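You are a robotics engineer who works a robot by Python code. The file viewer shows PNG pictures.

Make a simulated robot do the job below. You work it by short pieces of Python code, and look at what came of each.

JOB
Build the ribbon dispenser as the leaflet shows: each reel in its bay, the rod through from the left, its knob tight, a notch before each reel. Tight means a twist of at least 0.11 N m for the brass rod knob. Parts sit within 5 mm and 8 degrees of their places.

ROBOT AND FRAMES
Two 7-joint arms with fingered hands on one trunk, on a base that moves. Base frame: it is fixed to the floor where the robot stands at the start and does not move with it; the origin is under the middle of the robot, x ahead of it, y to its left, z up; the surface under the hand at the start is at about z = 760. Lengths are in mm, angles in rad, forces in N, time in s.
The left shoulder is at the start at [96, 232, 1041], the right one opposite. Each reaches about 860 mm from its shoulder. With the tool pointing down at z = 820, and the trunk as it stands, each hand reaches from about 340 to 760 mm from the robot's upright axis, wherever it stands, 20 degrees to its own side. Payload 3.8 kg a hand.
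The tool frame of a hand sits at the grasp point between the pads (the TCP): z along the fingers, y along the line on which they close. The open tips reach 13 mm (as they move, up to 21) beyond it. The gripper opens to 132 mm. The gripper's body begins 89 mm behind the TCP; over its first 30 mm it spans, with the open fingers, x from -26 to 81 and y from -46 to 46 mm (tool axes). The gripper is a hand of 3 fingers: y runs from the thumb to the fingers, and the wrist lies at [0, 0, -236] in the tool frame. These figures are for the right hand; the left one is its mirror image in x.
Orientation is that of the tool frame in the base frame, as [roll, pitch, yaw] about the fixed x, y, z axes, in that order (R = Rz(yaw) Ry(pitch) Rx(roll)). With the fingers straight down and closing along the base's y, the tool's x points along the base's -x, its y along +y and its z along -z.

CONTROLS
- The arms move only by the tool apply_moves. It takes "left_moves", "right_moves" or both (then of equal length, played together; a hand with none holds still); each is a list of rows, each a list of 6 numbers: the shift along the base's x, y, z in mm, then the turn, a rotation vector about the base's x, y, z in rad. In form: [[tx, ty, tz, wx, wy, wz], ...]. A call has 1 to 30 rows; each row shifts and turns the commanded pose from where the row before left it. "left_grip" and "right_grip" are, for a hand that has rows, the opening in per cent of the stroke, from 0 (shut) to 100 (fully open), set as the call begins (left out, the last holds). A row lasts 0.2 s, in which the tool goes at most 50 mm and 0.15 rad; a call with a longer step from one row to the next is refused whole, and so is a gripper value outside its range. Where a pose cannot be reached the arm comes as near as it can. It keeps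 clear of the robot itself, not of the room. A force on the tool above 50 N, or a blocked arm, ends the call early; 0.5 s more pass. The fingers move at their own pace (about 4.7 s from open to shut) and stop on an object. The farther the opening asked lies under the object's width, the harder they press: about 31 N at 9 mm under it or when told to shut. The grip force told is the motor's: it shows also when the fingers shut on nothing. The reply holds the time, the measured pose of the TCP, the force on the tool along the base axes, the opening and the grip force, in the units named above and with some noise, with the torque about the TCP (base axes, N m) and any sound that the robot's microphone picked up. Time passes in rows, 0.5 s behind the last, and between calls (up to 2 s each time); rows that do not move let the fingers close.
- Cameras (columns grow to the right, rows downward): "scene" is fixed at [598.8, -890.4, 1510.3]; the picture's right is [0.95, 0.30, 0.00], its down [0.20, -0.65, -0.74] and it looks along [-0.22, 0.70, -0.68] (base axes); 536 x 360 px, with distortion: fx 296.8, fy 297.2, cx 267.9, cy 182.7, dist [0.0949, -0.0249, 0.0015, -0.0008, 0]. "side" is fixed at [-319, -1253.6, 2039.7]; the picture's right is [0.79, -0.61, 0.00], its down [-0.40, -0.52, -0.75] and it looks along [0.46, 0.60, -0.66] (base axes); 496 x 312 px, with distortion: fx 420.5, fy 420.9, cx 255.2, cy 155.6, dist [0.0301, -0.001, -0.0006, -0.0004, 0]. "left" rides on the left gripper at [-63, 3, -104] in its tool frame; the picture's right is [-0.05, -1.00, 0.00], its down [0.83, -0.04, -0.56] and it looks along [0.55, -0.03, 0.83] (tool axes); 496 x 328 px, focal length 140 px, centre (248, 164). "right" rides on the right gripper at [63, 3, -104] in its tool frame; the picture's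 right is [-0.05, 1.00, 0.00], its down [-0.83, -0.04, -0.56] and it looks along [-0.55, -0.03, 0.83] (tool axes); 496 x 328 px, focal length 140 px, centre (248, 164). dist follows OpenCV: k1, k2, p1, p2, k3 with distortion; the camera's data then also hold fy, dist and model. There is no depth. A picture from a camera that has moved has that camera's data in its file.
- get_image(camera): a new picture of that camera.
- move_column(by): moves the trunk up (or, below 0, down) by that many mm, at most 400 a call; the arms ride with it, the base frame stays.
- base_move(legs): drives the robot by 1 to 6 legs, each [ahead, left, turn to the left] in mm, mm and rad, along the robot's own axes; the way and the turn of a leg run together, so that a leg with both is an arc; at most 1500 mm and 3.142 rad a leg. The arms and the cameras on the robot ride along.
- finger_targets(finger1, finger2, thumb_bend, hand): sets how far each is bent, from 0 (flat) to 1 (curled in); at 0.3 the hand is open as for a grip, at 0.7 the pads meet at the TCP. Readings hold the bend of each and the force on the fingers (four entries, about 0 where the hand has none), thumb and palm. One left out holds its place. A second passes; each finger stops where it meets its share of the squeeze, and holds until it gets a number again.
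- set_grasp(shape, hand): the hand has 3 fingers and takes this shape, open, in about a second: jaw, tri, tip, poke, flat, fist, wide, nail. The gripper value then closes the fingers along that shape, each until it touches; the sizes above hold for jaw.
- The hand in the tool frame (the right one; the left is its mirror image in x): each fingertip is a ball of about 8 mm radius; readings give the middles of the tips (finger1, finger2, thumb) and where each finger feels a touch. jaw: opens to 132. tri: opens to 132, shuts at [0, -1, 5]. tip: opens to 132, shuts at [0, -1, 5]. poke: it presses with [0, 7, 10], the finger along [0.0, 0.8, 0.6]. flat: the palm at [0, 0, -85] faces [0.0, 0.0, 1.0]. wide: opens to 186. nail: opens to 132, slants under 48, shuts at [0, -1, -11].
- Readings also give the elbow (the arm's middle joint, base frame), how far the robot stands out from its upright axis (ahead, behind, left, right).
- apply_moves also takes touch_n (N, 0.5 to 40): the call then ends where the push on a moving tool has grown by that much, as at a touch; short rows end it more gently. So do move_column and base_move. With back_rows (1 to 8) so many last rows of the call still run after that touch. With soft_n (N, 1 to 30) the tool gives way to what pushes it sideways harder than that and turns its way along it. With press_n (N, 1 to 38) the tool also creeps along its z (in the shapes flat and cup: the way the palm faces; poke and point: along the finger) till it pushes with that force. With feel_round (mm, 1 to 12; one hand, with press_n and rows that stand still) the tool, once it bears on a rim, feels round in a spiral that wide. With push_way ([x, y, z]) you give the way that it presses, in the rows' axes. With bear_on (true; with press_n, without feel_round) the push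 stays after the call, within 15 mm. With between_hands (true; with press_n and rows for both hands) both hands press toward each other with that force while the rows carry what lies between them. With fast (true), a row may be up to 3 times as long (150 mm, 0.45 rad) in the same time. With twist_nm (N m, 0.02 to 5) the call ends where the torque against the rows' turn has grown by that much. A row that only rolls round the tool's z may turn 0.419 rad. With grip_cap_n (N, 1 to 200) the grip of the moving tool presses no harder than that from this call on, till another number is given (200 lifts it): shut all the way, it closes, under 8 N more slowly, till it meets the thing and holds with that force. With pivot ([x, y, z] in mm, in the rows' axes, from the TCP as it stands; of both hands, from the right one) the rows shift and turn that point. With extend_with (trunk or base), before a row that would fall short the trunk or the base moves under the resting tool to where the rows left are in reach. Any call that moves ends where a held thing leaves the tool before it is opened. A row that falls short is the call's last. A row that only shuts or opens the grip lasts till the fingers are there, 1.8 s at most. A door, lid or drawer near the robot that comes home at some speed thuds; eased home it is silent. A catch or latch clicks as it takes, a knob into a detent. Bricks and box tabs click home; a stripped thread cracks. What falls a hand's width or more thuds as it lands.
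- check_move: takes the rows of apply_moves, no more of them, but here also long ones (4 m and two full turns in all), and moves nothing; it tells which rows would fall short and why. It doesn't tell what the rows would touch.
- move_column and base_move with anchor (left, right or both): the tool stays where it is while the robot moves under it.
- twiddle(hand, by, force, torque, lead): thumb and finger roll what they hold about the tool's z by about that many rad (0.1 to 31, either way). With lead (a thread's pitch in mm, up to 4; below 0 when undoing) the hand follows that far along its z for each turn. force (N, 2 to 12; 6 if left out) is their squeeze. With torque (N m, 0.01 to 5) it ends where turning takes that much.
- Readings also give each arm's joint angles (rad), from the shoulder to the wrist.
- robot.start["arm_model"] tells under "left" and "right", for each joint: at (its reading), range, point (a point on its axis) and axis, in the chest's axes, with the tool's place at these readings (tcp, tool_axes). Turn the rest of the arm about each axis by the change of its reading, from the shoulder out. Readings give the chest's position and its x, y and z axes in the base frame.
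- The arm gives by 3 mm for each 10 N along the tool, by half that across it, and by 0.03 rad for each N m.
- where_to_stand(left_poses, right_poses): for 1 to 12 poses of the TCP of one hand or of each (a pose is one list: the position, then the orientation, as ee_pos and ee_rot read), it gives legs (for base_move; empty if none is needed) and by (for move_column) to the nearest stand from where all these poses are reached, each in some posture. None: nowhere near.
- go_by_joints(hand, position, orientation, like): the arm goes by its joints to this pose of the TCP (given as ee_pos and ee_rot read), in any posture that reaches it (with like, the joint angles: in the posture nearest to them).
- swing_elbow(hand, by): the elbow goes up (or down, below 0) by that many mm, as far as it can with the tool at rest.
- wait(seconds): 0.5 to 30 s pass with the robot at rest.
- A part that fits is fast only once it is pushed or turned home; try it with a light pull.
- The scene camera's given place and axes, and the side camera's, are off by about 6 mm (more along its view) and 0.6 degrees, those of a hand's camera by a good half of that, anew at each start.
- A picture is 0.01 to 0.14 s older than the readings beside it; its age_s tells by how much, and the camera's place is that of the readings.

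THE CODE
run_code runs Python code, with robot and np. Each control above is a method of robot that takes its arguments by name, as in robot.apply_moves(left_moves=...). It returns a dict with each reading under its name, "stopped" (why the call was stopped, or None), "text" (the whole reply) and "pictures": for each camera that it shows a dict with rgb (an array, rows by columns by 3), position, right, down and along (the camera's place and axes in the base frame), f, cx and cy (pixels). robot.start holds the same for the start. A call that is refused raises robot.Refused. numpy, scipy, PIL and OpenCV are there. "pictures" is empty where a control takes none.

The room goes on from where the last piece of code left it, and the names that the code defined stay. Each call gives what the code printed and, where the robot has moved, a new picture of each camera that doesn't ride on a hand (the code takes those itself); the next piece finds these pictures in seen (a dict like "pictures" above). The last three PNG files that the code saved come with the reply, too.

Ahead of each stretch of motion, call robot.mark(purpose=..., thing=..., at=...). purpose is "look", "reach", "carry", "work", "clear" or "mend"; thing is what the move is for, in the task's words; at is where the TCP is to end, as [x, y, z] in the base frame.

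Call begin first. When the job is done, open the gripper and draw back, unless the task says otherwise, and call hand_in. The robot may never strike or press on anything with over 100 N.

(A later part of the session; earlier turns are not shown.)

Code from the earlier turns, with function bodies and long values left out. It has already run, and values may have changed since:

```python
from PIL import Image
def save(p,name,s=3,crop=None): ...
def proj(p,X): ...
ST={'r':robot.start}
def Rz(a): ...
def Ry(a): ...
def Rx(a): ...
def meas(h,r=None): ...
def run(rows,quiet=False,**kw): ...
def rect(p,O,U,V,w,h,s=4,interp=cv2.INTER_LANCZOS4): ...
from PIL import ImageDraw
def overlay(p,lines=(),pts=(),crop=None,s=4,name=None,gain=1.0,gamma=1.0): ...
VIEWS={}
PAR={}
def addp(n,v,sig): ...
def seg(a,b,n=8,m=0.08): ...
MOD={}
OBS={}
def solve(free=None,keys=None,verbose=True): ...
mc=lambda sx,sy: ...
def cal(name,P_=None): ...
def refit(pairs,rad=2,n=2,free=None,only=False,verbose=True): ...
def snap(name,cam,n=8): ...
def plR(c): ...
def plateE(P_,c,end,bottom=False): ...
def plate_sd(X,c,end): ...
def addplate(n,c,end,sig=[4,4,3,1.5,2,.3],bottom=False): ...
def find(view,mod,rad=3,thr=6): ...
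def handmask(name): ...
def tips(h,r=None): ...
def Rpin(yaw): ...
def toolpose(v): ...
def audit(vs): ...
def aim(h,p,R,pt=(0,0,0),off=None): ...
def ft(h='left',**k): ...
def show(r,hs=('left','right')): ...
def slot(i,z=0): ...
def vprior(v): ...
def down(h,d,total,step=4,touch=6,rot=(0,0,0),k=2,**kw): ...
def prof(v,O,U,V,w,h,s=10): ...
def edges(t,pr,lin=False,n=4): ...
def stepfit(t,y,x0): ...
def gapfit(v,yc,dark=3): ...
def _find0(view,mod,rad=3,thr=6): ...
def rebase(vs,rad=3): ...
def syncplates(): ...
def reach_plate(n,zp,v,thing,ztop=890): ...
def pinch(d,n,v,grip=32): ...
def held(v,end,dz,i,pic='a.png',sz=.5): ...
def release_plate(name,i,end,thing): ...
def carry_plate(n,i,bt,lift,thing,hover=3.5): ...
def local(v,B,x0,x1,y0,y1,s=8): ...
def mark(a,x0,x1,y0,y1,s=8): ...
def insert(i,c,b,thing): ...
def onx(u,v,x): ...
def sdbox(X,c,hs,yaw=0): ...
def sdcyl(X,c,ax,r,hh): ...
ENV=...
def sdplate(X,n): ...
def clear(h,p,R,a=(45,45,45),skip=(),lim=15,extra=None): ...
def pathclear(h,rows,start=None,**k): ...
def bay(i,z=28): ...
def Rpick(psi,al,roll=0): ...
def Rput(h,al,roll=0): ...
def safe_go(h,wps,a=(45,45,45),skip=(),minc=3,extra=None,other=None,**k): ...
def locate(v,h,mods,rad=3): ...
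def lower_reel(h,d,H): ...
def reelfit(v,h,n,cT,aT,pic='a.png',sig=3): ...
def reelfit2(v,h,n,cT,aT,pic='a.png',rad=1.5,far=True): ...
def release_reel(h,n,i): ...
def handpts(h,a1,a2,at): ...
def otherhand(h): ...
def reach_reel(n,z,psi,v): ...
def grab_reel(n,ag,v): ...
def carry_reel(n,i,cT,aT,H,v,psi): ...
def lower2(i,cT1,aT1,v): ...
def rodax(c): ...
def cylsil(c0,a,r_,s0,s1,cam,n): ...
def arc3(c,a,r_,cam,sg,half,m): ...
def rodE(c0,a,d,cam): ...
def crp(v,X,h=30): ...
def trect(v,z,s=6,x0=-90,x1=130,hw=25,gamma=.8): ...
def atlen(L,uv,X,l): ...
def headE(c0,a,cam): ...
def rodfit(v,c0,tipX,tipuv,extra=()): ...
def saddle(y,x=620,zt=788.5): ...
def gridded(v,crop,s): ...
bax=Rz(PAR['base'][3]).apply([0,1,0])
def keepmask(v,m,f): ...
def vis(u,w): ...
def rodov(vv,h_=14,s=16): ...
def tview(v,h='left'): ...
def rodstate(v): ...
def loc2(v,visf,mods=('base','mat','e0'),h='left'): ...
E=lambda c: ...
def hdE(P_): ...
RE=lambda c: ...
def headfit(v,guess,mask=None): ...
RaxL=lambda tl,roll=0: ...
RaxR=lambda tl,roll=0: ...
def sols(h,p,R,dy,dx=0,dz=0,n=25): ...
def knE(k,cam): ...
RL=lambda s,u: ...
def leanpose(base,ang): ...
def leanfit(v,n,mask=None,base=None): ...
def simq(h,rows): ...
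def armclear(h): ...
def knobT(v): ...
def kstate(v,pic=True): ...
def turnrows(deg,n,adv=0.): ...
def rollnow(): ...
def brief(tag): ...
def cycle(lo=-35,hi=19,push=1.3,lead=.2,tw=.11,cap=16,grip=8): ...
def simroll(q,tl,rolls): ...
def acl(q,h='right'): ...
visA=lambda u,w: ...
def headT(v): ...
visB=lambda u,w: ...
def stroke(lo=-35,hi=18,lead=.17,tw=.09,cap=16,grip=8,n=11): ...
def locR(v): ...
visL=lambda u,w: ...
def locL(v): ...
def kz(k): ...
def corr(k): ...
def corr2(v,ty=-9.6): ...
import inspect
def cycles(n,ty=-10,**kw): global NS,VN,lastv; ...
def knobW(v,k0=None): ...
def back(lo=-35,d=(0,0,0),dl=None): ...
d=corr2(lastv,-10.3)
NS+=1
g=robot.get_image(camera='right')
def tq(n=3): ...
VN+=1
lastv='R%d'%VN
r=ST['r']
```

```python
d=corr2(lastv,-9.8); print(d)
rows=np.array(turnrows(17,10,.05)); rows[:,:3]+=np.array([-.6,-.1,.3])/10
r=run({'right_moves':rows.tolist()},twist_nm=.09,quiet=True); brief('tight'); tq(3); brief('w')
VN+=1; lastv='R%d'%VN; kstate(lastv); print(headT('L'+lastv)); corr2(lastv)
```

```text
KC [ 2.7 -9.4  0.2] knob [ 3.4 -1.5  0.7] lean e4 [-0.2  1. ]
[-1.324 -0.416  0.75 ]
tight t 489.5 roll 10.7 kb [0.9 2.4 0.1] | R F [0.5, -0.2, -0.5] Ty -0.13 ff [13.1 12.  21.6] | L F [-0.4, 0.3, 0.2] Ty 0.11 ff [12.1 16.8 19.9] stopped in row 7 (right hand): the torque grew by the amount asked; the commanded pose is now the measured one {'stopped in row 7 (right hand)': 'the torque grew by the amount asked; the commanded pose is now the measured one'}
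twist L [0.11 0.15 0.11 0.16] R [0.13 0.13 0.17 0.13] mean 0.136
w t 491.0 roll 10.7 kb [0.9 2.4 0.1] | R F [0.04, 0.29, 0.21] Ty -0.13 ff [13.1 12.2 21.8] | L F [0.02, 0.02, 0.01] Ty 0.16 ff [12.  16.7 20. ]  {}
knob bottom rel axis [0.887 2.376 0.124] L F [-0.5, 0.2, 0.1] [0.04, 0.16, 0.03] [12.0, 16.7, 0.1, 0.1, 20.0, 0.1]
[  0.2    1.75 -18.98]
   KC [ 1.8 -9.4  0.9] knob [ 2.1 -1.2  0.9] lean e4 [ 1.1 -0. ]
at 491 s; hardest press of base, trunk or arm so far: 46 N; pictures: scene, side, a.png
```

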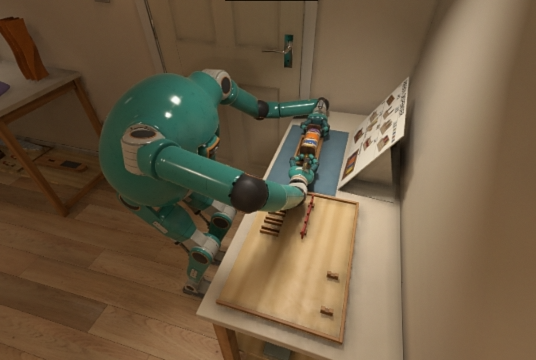

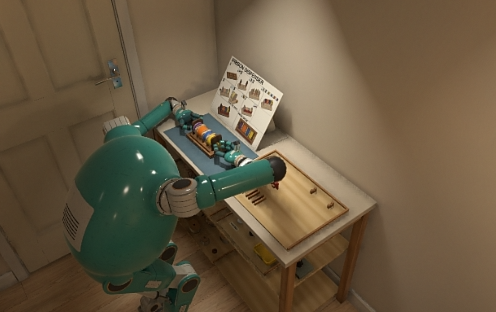

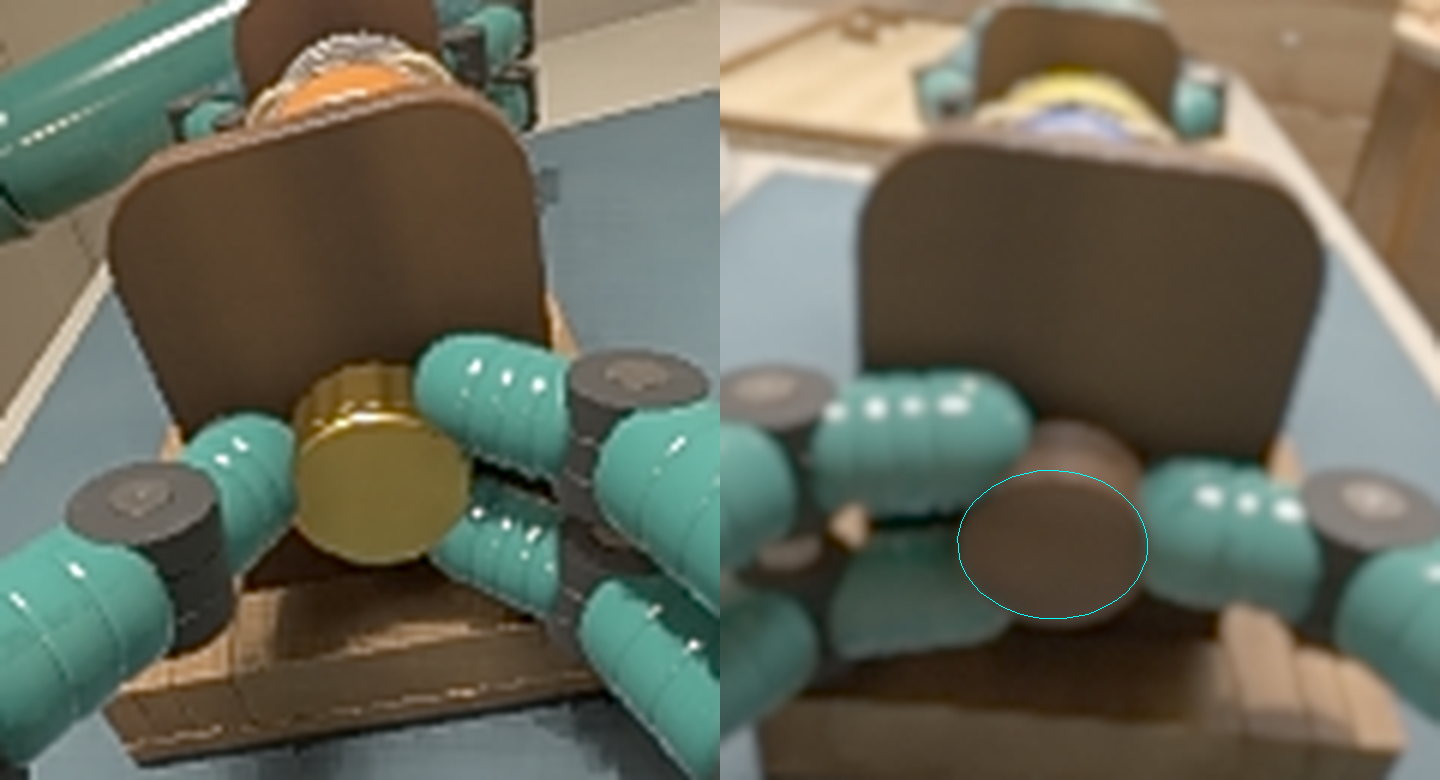

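```python
rows=np.array(turnrows(5,4,.02))
r=run({'right_moves':rows.tolist()},quiet=True); brief('tight'); tq(3); brief('w')
VN+=1; lastv='R%d'%VN; kstate(lastv); print(headT('L'+lastv)); corr2(lastv)
```

```text
tight t 492.0 roll 15.3 kb [0.8 2.5 0.1] | R F [0.5, 0.6, 0.0] Ty -0.17 ff [14.6 11.8 21.6] | L F [0.1, 0.0, 0.5] Ty 0.15 ff [12.2 17.4 20.1]  {}
twist L [0.15 0.16 0.17 0.2 ] R [0.17 0.18 0.15 0.19] mean 0.171
w t 493.5 roll 15.6 kb [0.9 2.3 0.1] | R F [-0.6, 0.53, 0.21] Ty -0.19 ff [14.4 11.7 21.8] | L F [-0.32, -0.21, 0.1] Ty 0.2 ff [12.1 17.6 20.1]  {}
knob bottom rel axis [0.941 2.272 0.081] L F [-1.2, -0.8, -0.4] [0.05, 0.2, 0.02] [12.1, 17.6, 0.0, 0.1, 20.1, 0.0]
[  0.2    1.72 -18.93]
   KC [ 2.4 -9.4  0.5] knob [ 2.9 -1.3  0.7] lean e4 [0.2 0.6]
at 493 s; hardest press of base, trunk or arm so far: 46 N; pictures: scene, side, a.png
```

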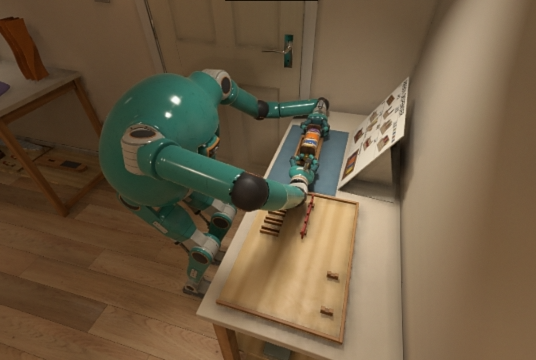

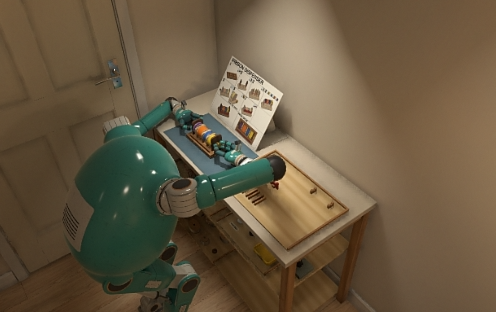

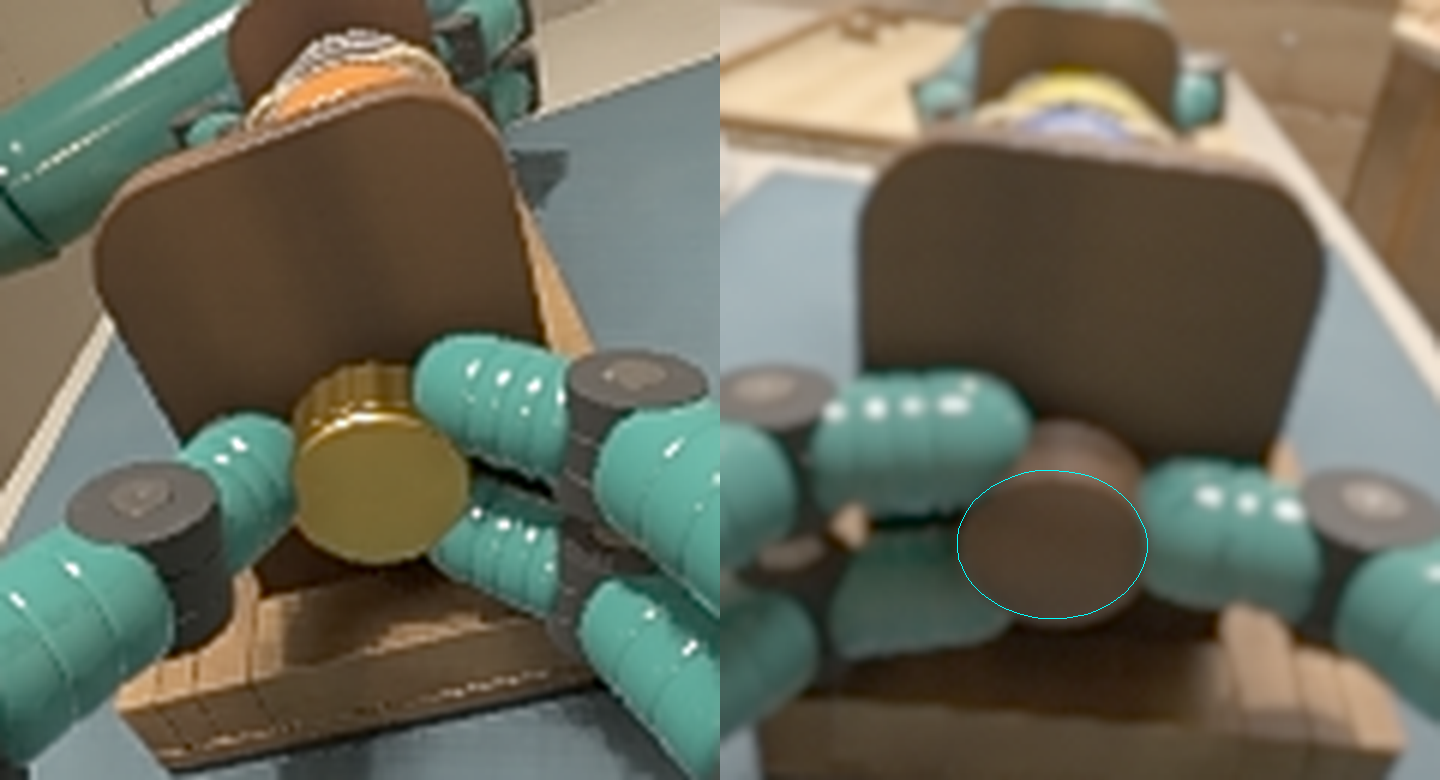

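```python
P0=np.array([515,-257,800.])
L=[]
for v in VIEWS:
    try:
        c=cal(v)
    except Exception as e: continue
    if v.startswith('T'): continue
    d=P0-c['position']
    if d@np.array(c['along'])>0:
        u=proj(c,P0)[0]
        if 0<u[0]<496 and 0<u[1]<328: L.append((round(np.linalg.norm(d)),v,u.round(),np.round(c['position'])))
for l in sorted(L,key=lambda a:a[0])[:20]: print(l)
print(ENV.keys()); print(ENV['comb'])
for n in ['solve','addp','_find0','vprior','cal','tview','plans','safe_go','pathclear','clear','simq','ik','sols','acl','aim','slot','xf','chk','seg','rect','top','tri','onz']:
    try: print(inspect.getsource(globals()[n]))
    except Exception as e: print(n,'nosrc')
```

```text
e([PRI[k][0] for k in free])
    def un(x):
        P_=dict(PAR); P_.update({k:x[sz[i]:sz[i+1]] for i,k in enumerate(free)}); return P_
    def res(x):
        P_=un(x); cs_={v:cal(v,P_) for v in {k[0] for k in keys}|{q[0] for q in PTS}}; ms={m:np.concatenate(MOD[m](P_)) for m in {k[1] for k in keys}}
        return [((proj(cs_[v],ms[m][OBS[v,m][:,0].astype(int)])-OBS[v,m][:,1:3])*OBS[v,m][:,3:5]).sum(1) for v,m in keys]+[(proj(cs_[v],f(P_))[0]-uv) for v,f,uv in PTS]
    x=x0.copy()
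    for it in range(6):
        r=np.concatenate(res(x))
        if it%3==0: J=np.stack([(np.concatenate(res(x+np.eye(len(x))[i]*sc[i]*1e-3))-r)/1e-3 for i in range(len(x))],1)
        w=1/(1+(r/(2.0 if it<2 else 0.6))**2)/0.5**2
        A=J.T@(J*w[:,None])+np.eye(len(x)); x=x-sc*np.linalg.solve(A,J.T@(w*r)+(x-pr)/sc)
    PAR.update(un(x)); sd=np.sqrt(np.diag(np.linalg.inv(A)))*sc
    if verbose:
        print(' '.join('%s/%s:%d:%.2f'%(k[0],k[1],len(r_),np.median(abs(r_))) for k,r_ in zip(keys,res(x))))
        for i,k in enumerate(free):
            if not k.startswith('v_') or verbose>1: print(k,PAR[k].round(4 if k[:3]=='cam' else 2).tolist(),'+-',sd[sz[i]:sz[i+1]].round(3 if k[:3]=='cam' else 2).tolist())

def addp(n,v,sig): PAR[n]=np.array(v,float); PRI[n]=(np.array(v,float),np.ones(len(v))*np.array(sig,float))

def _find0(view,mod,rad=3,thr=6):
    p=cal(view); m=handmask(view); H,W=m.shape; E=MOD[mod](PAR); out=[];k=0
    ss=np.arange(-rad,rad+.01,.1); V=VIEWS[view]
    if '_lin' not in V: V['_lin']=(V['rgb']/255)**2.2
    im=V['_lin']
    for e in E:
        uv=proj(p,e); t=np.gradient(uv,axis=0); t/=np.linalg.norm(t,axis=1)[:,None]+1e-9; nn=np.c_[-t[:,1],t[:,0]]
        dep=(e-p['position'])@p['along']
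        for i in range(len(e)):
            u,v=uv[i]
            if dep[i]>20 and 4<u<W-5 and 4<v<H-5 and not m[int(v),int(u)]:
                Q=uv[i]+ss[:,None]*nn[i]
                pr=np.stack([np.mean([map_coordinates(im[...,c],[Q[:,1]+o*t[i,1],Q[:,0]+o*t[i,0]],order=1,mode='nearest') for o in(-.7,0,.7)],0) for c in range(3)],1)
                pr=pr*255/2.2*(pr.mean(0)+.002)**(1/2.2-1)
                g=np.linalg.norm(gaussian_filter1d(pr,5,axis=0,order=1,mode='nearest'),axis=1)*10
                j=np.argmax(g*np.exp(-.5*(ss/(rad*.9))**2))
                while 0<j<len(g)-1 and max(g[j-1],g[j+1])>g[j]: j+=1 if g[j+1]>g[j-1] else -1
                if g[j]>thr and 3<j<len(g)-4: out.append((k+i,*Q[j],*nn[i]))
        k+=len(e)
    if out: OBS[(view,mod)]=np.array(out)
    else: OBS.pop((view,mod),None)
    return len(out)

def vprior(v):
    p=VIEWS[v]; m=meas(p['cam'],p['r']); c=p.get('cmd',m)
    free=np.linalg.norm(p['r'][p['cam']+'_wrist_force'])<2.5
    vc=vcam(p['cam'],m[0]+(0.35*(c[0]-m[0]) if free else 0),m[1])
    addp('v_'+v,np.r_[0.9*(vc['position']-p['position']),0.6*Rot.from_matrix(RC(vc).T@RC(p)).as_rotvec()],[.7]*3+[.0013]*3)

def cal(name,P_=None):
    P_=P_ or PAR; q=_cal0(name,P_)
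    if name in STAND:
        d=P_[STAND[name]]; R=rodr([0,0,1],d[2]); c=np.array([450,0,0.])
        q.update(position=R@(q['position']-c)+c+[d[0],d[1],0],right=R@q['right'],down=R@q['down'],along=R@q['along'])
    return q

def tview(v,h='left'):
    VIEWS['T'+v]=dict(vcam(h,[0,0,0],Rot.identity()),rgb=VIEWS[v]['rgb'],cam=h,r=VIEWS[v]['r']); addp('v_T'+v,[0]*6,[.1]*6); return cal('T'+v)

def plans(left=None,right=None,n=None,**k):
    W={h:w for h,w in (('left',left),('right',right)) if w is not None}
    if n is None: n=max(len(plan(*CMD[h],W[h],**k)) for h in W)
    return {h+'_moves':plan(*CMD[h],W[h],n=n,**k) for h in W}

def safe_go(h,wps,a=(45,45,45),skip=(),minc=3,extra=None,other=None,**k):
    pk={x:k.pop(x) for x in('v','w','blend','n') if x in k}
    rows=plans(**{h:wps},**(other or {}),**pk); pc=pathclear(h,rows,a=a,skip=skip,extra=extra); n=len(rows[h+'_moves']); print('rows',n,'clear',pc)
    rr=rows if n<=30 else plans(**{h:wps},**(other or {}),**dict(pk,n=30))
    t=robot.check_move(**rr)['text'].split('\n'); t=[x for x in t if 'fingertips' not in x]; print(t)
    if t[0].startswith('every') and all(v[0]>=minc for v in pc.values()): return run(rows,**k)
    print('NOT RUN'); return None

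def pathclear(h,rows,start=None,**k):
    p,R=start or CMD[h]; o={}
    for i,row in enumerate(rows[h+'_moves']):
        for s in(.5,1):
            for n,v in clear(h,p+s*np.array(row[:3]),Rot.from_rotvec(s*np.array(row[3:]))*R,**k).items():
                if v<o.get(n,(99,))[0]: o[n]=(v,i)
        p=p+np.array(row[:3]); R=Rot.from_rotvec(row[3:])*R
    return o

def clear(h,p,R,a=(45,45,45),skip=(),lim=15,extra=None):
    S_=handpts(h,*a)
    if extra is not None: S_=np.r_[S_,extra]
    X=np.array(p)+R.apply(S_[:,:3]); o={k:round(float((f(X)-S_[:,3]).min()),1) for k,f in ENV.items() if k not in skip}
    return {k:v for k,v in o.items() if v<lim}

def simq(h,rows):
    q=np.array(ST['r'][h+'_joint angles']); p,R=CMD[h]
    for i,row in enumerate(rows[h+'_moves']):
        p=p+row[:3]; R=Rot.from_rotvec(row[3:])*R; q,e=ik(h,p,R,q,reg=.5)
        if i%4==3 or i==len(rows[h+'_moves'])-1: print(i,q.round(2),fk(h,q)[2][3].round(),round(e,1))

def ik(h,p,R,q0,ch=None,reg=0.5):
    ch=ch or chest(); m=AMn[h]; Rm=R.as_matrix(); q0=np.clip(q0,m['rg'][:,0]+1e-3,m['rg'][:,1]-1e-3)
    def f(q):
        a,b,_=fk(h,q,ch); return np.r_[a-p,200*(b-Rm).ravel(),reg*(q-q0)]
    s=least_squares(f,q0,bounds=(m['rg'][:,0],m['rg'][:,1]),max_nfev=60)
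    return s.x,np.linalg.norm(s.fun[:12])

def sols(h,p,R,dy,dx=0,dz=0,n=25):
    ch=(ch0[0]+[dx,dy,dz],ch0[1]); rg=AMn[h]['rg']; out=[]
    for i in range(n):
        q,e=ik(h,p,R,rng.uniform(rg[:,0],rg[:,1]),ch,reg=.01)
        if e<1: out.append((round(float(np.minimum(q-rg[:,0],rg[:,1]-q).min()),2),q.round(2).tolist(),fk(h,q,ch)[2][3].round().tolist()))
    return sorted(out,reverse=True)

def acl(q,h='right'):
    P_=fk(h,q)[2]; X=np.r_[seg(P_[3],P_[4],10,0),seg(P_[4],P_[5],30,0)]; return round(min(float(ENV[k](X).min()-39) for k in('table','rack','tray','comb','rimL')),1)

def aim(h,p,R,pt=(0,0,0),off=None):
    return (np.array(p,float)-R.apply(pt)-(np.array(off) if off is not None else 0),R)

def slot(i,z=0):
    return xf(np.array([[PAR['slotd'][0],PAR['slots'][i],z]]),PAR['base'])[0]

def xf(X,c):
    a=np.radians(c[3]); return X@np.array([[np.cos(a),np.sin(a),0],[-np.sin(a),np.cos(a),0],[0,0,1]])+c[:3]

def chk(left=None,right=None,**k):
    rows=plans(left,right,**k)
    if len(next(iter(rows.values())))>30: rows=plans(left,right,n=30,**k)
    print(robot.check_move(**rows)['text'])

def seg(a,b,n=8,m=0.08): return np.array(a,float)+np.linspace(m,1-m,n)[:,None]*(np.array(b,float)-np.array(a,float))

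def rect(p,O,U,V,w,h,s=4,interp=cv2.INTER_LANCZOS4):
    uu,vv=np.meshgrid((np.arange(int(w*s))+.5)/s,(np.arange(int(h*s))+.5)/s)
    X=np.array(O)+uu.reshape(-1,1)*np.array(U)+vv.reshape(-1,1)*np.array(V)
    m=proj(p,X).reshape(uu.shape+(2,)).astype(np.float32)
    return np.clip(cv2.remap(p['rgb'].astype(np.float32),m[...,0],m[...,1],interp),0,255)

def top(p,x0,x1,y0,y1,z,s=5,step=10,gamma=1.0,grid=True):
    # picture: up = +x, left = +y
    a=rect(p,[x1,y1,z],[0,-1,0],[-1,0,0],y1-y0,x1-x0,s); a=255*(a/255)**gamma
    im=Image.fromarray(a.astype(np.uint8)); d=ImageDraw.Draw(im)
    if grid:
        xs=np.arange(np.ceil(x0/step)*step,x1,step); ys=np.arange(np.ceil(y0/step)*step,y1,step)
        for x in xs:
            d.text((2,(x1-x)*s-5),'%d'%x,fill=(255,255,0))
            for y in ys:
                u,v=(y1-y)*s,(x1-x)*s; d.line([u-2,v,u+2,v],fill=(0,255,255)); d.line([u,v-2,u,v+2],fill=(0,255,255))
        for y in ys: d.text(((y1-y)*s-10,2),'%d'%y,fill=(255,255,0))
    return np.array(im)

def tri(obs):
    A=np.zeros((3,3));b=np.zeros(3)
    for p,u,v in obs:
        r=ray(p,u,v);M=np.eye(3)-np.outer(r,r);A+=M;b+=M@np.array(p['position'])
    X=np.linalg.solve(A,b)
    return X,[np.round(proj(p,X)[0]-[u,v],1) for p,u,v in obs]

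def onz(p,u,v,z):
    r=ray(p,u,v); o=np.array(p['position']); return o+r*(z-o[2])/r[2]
at 493 s; hardest press of base, trunk or arm so far: 46 N; pictures: none, as the robot has not moved
```

```python
def side(v,x,y0=-355,y1=-160,z0=762,z1=820,s=7,gamma=.8):
    a=rect(cal(v),[x,y1,z1],[0,-1,0],[0,0,-1],y1-y0,z1-z0,s); a=255*(a/255)**gamma
    im=Image.fromarray(a.astype(np.uint8)); d=ImageDraw.Draw(im)
    for z in np.arange(np.ceil(z0/10)*10,z1,10):
        d.text((2,(z1-z)*s-5),'%d'%z,fill=(255,255,0))
        for y in np.arange(np.ceil(y0/10)*10,y1,10):
            u,w=(y1-y)*s,(z1-z)*s; d.line([u-2,w,u+2,w],fill=(0,255,255)); d.line([u,w-2,u,w+2],fill=(0,255,255))
    for y in np.arange(np.ceil(y0/10)*10,y1,10): d.text(((y1-y)*s-10,2),'%d'%y,fill=(255,255,0))
    d.text((30,20),v,fill=(255,255,255)); return np.array(im)
save(np.vstack([side(v,512) for v in ['L44','L41','L32']]),'a.png',1)
save(np.vstack([np.hstack([overlay(cal(v),[],s=1.6) for v in vs]) for vs in [['L47','L44'],['L53','R3']]]),'b.png',1)
```

```text
at 493 s; hardest press of base, trunk or arm so far: 46 N; pictures: a.png, b.png
```

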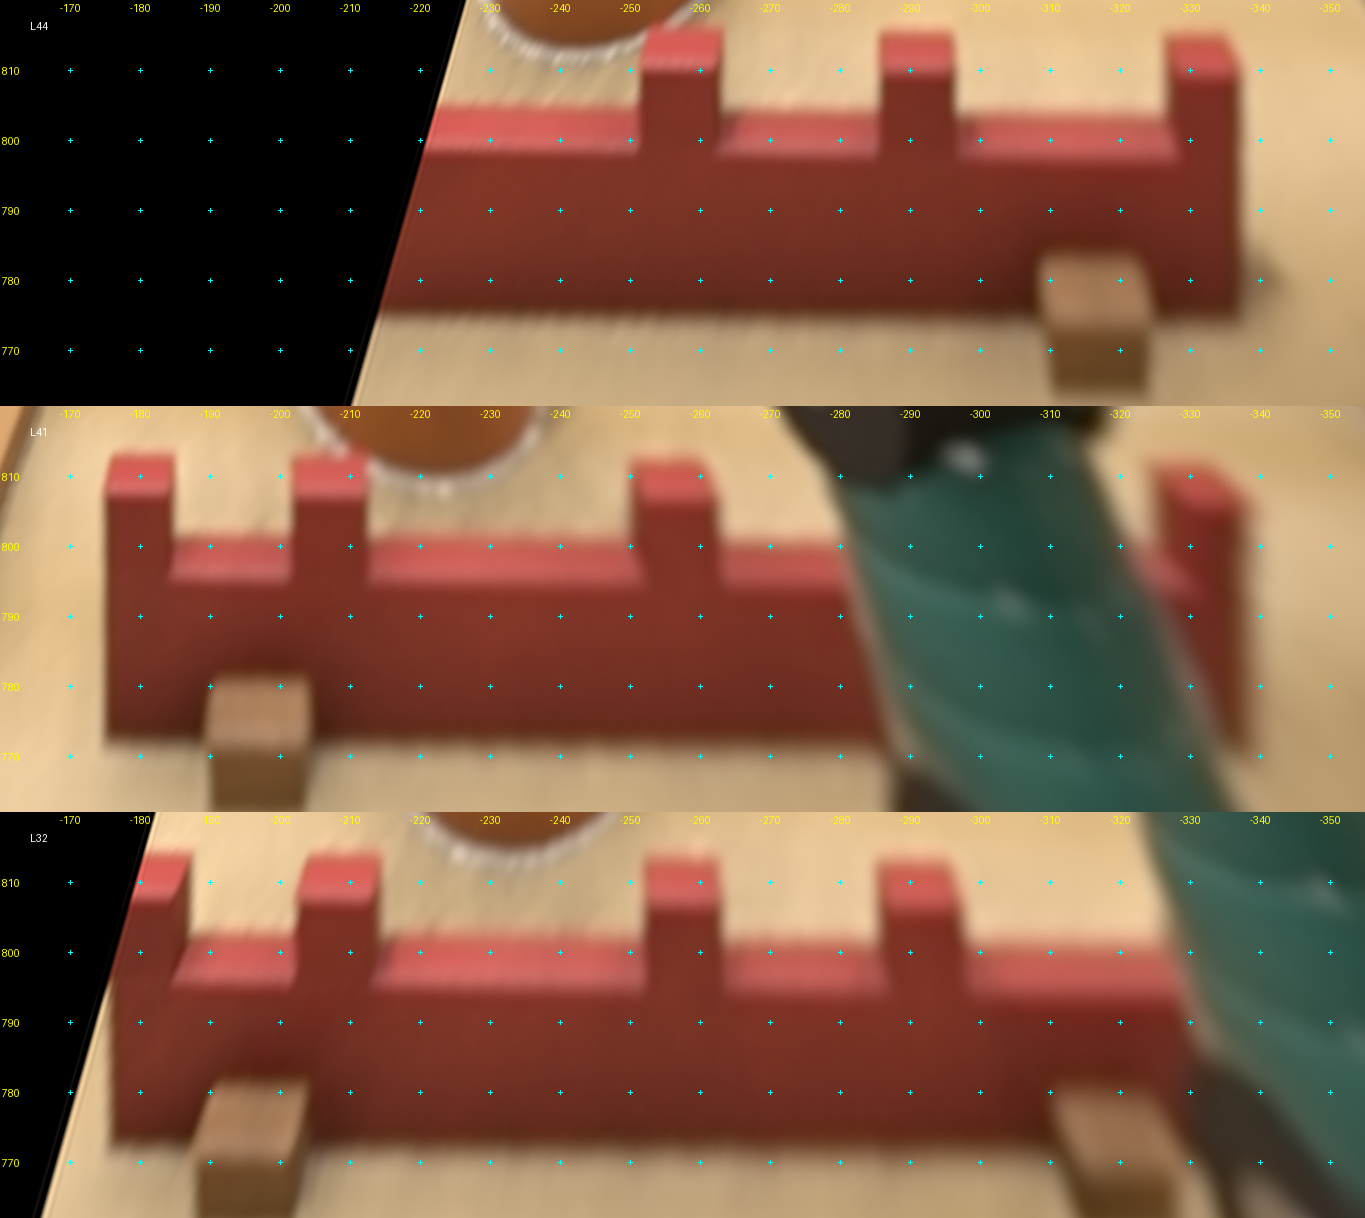

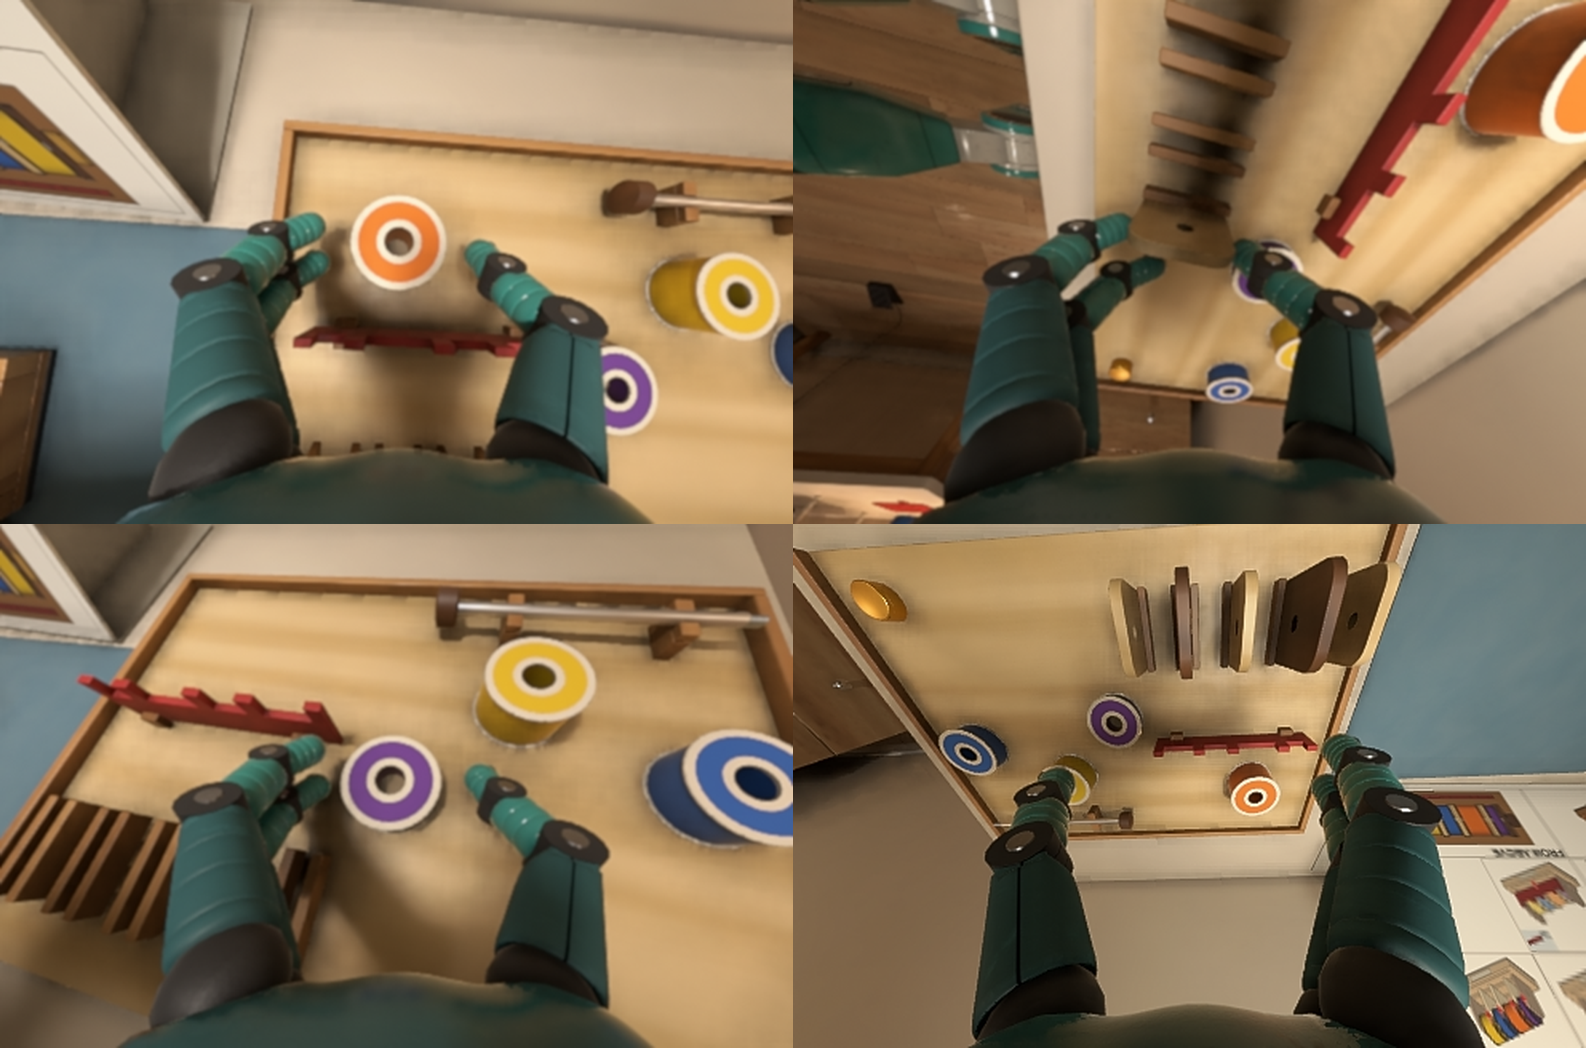

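```python
addp('cd',[83.5,2.8,24,36,5.6],[2,.8,2,2,.8])
def cR(c): return Rz(c[3])*Ry(c[4])*Rx(c[5])
def combE(c,cd,face=(-1,)):
    L_,t,hb,ht,w=cd; s=PAR['slots']; T=[(min(L_,y+w) if i else L_,y-w if i<4 else -L_) for i,y in enumerate(s)]; E=[]
    for sx in(-1,1):
        for a,b in T: E.append(seg([sx*t,a,ht],[sx*t,b,ht],3,.25))
        for i in range(4): E.append(seg([sx*t,T[i][1],hb],[sx*t,T[i+1][0],hb],4,.3))
    for sx in face:
        E.append(seg([sx*t,45,0],[sx*t,-45,0],10))
        for a,b in T:
            for y in(a,b): E.append(seg([sx*t,y,0 if abs(y)==L_ else hb],[sx*t,y,ht],8 if abs(y)==L_ else 3,.1 if abs(y)==L_ else .3))
    R=cR(c); return [R.apply(e)+c[:3] for e in E]
addp('comb',[518,-257.5,767,-.4,0,0],[4,4,.5,1,1,.3])
MOD['combF']=lambda P_:combE(P_['comb'],P_['cd'],(-1,)); MOD['combB']=lambda P_:combE(P_['comb'],P_['cd'],(1,))
KS=[(v,'combF') for v in['L44','L43','L41','L40','L32','L31','L53','L52','L10','L36','R3']]+[('L47','combB'),('L48','combB')]
def pic(keys,s=3,nc=2):
    ims=[]
    for v,m in keys:
        E=MOD[m](PAR); u=proj(cal(v),np.concatenate(E)); c=np.clip((u.min(0)+u.max(0))/2,[110,90],[386,238]).astype(int)
        ims.append(overlay(cal(v),E,crop=(c[0]-110,c[1]-90,c[0]+110,c[1]+90),s=s,gamma=.8))
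    return np.vstack([np.hstack(ims[i:i+nc]) for i in range(0,len(ims),nc)])
save(pic([KS[0],KS[2],KS[6],KS[11]],3.5),'a.png',1)
```

```text
at 493 s; hardest press of base, trunk or arm so far: 46 N; pictures: a.png
```

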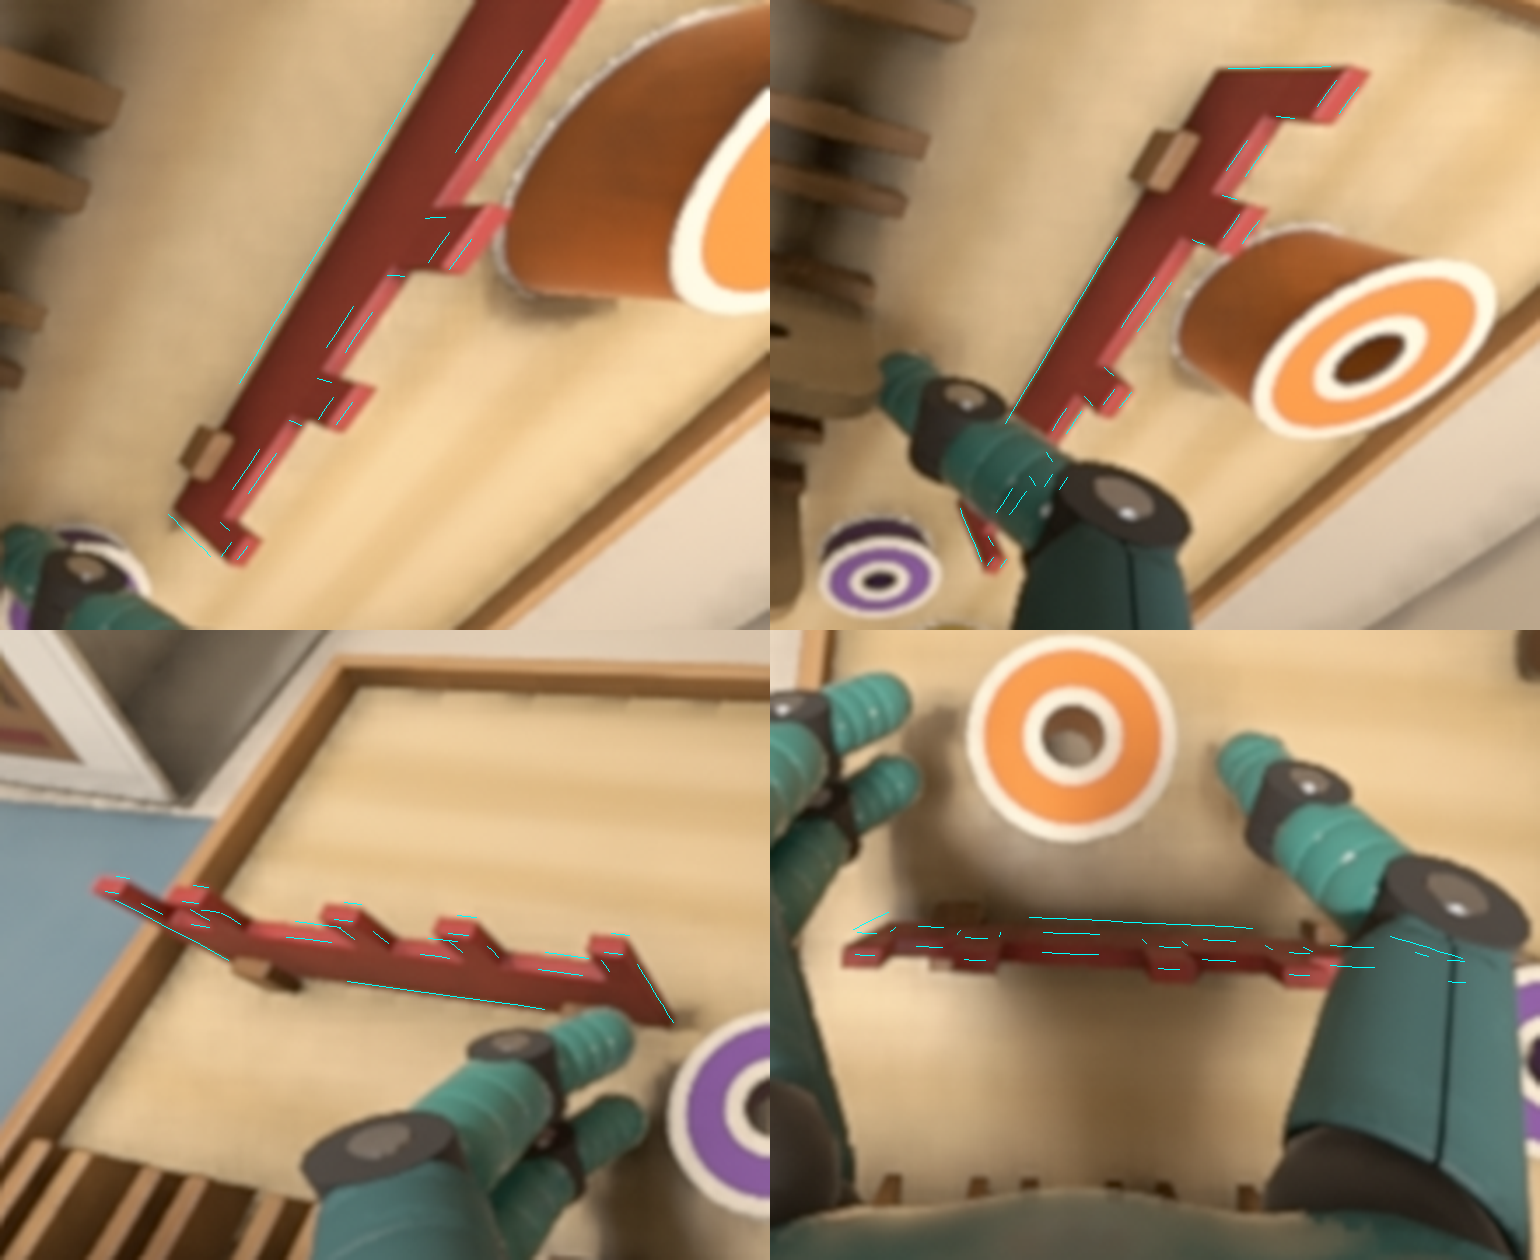

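```python
addp('comb',[515,-257.5,771,-.4,0,0],[4,4,3,1,1,.3])
print({v:PAR['v_'+v].round(3) for v,_ in KS})
KS=[(v,'combF') for v in['L43','L41','L40','L32','L31','L53','L52','L10','L36','R3']]+[('L47','combB'),('L48','combB')]
for it in range(4):
    for v,m in KS: find(v,m,2.2 if it<2 else 1.5,4)
    ks=[k for k in KS if k in OBS]
    solve(free=['comb','cd']+['v_'+v for v,_ in ks],keys=ks,verbose=it==3)
save(pic([KS[0],KS[1],KS[5],KS[10]],3.5),'a.png',1)
```

```text
{'L44': array([-0.765,  1.573,  3.195, -0.001,  0.   , -0.002]), 'L43': array([-0.248,  0.042,  0.56 , -0.001, -0.001,  0.001]), 'L41': array([0.1  , 0.672, 0.466, 0.   , 0.002, 0.001]), 'L40': array([ 0.725,  0.064,  1.39 ,  0.   ,  0.   , -0.   ]), 'L32': array([-0.606, -1.653,  0.126, -0.001,  0.002, -0.001]), 'L31': array([-0.692, -0.018,  0.493, -0.002,  0.   , -0.002]), 'L53': array([ 0.188, -0.214, -0.654, -0.006, -0.001, -0.004]), 'L52': array([-0.794,  0.065,  0.223, -0.004, -0.   , -0.001]), 'L10': array([-2.042, -0.135,  1.705, -0.001,  0.001, -0.001]), 'L36': array([-1.193,  0.209,  0.834, -0.001,  0.   , -0.   ]), 'R3': array([ 0.02 ,  0.638, -0.605,  0.   ,  0.001,  0.002]), 'L47': array([-0.099, -0.47 ,  0.749, -0.002, -0.001, -0.001]), 'L48': array([ 0.531,  0.998,  1.252, -0.001, -0.001, -0.   ])}
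L43/combF:75:0.10 L41/combF:76:0.10 L40/combF:78:0.11 L32/combF:84:0.10 L31/combF:77:0.10 L53/combF:105:0.21 L52/combF:100:0.20 L10/combF:80:0.11 L36/combF:75:0.30 R3/combF:108:0.20 L47/combB:71:0.21 L48/combB:55:0.21
comb [517.12, -256.71, 766.42, -0.35, 0.23, 0.13] +- [0.26, 0.23, 0.35, 0.05, 0.17, 0.07]
cd [83.99, 2.92, 25.31, 37.51, 6.21] +- [0.1, 0.03, 0.17, 0.2, 0.05]
at 493 s; hardest press of base, trunk or arm so far: 46 N; pictures: a.png
```

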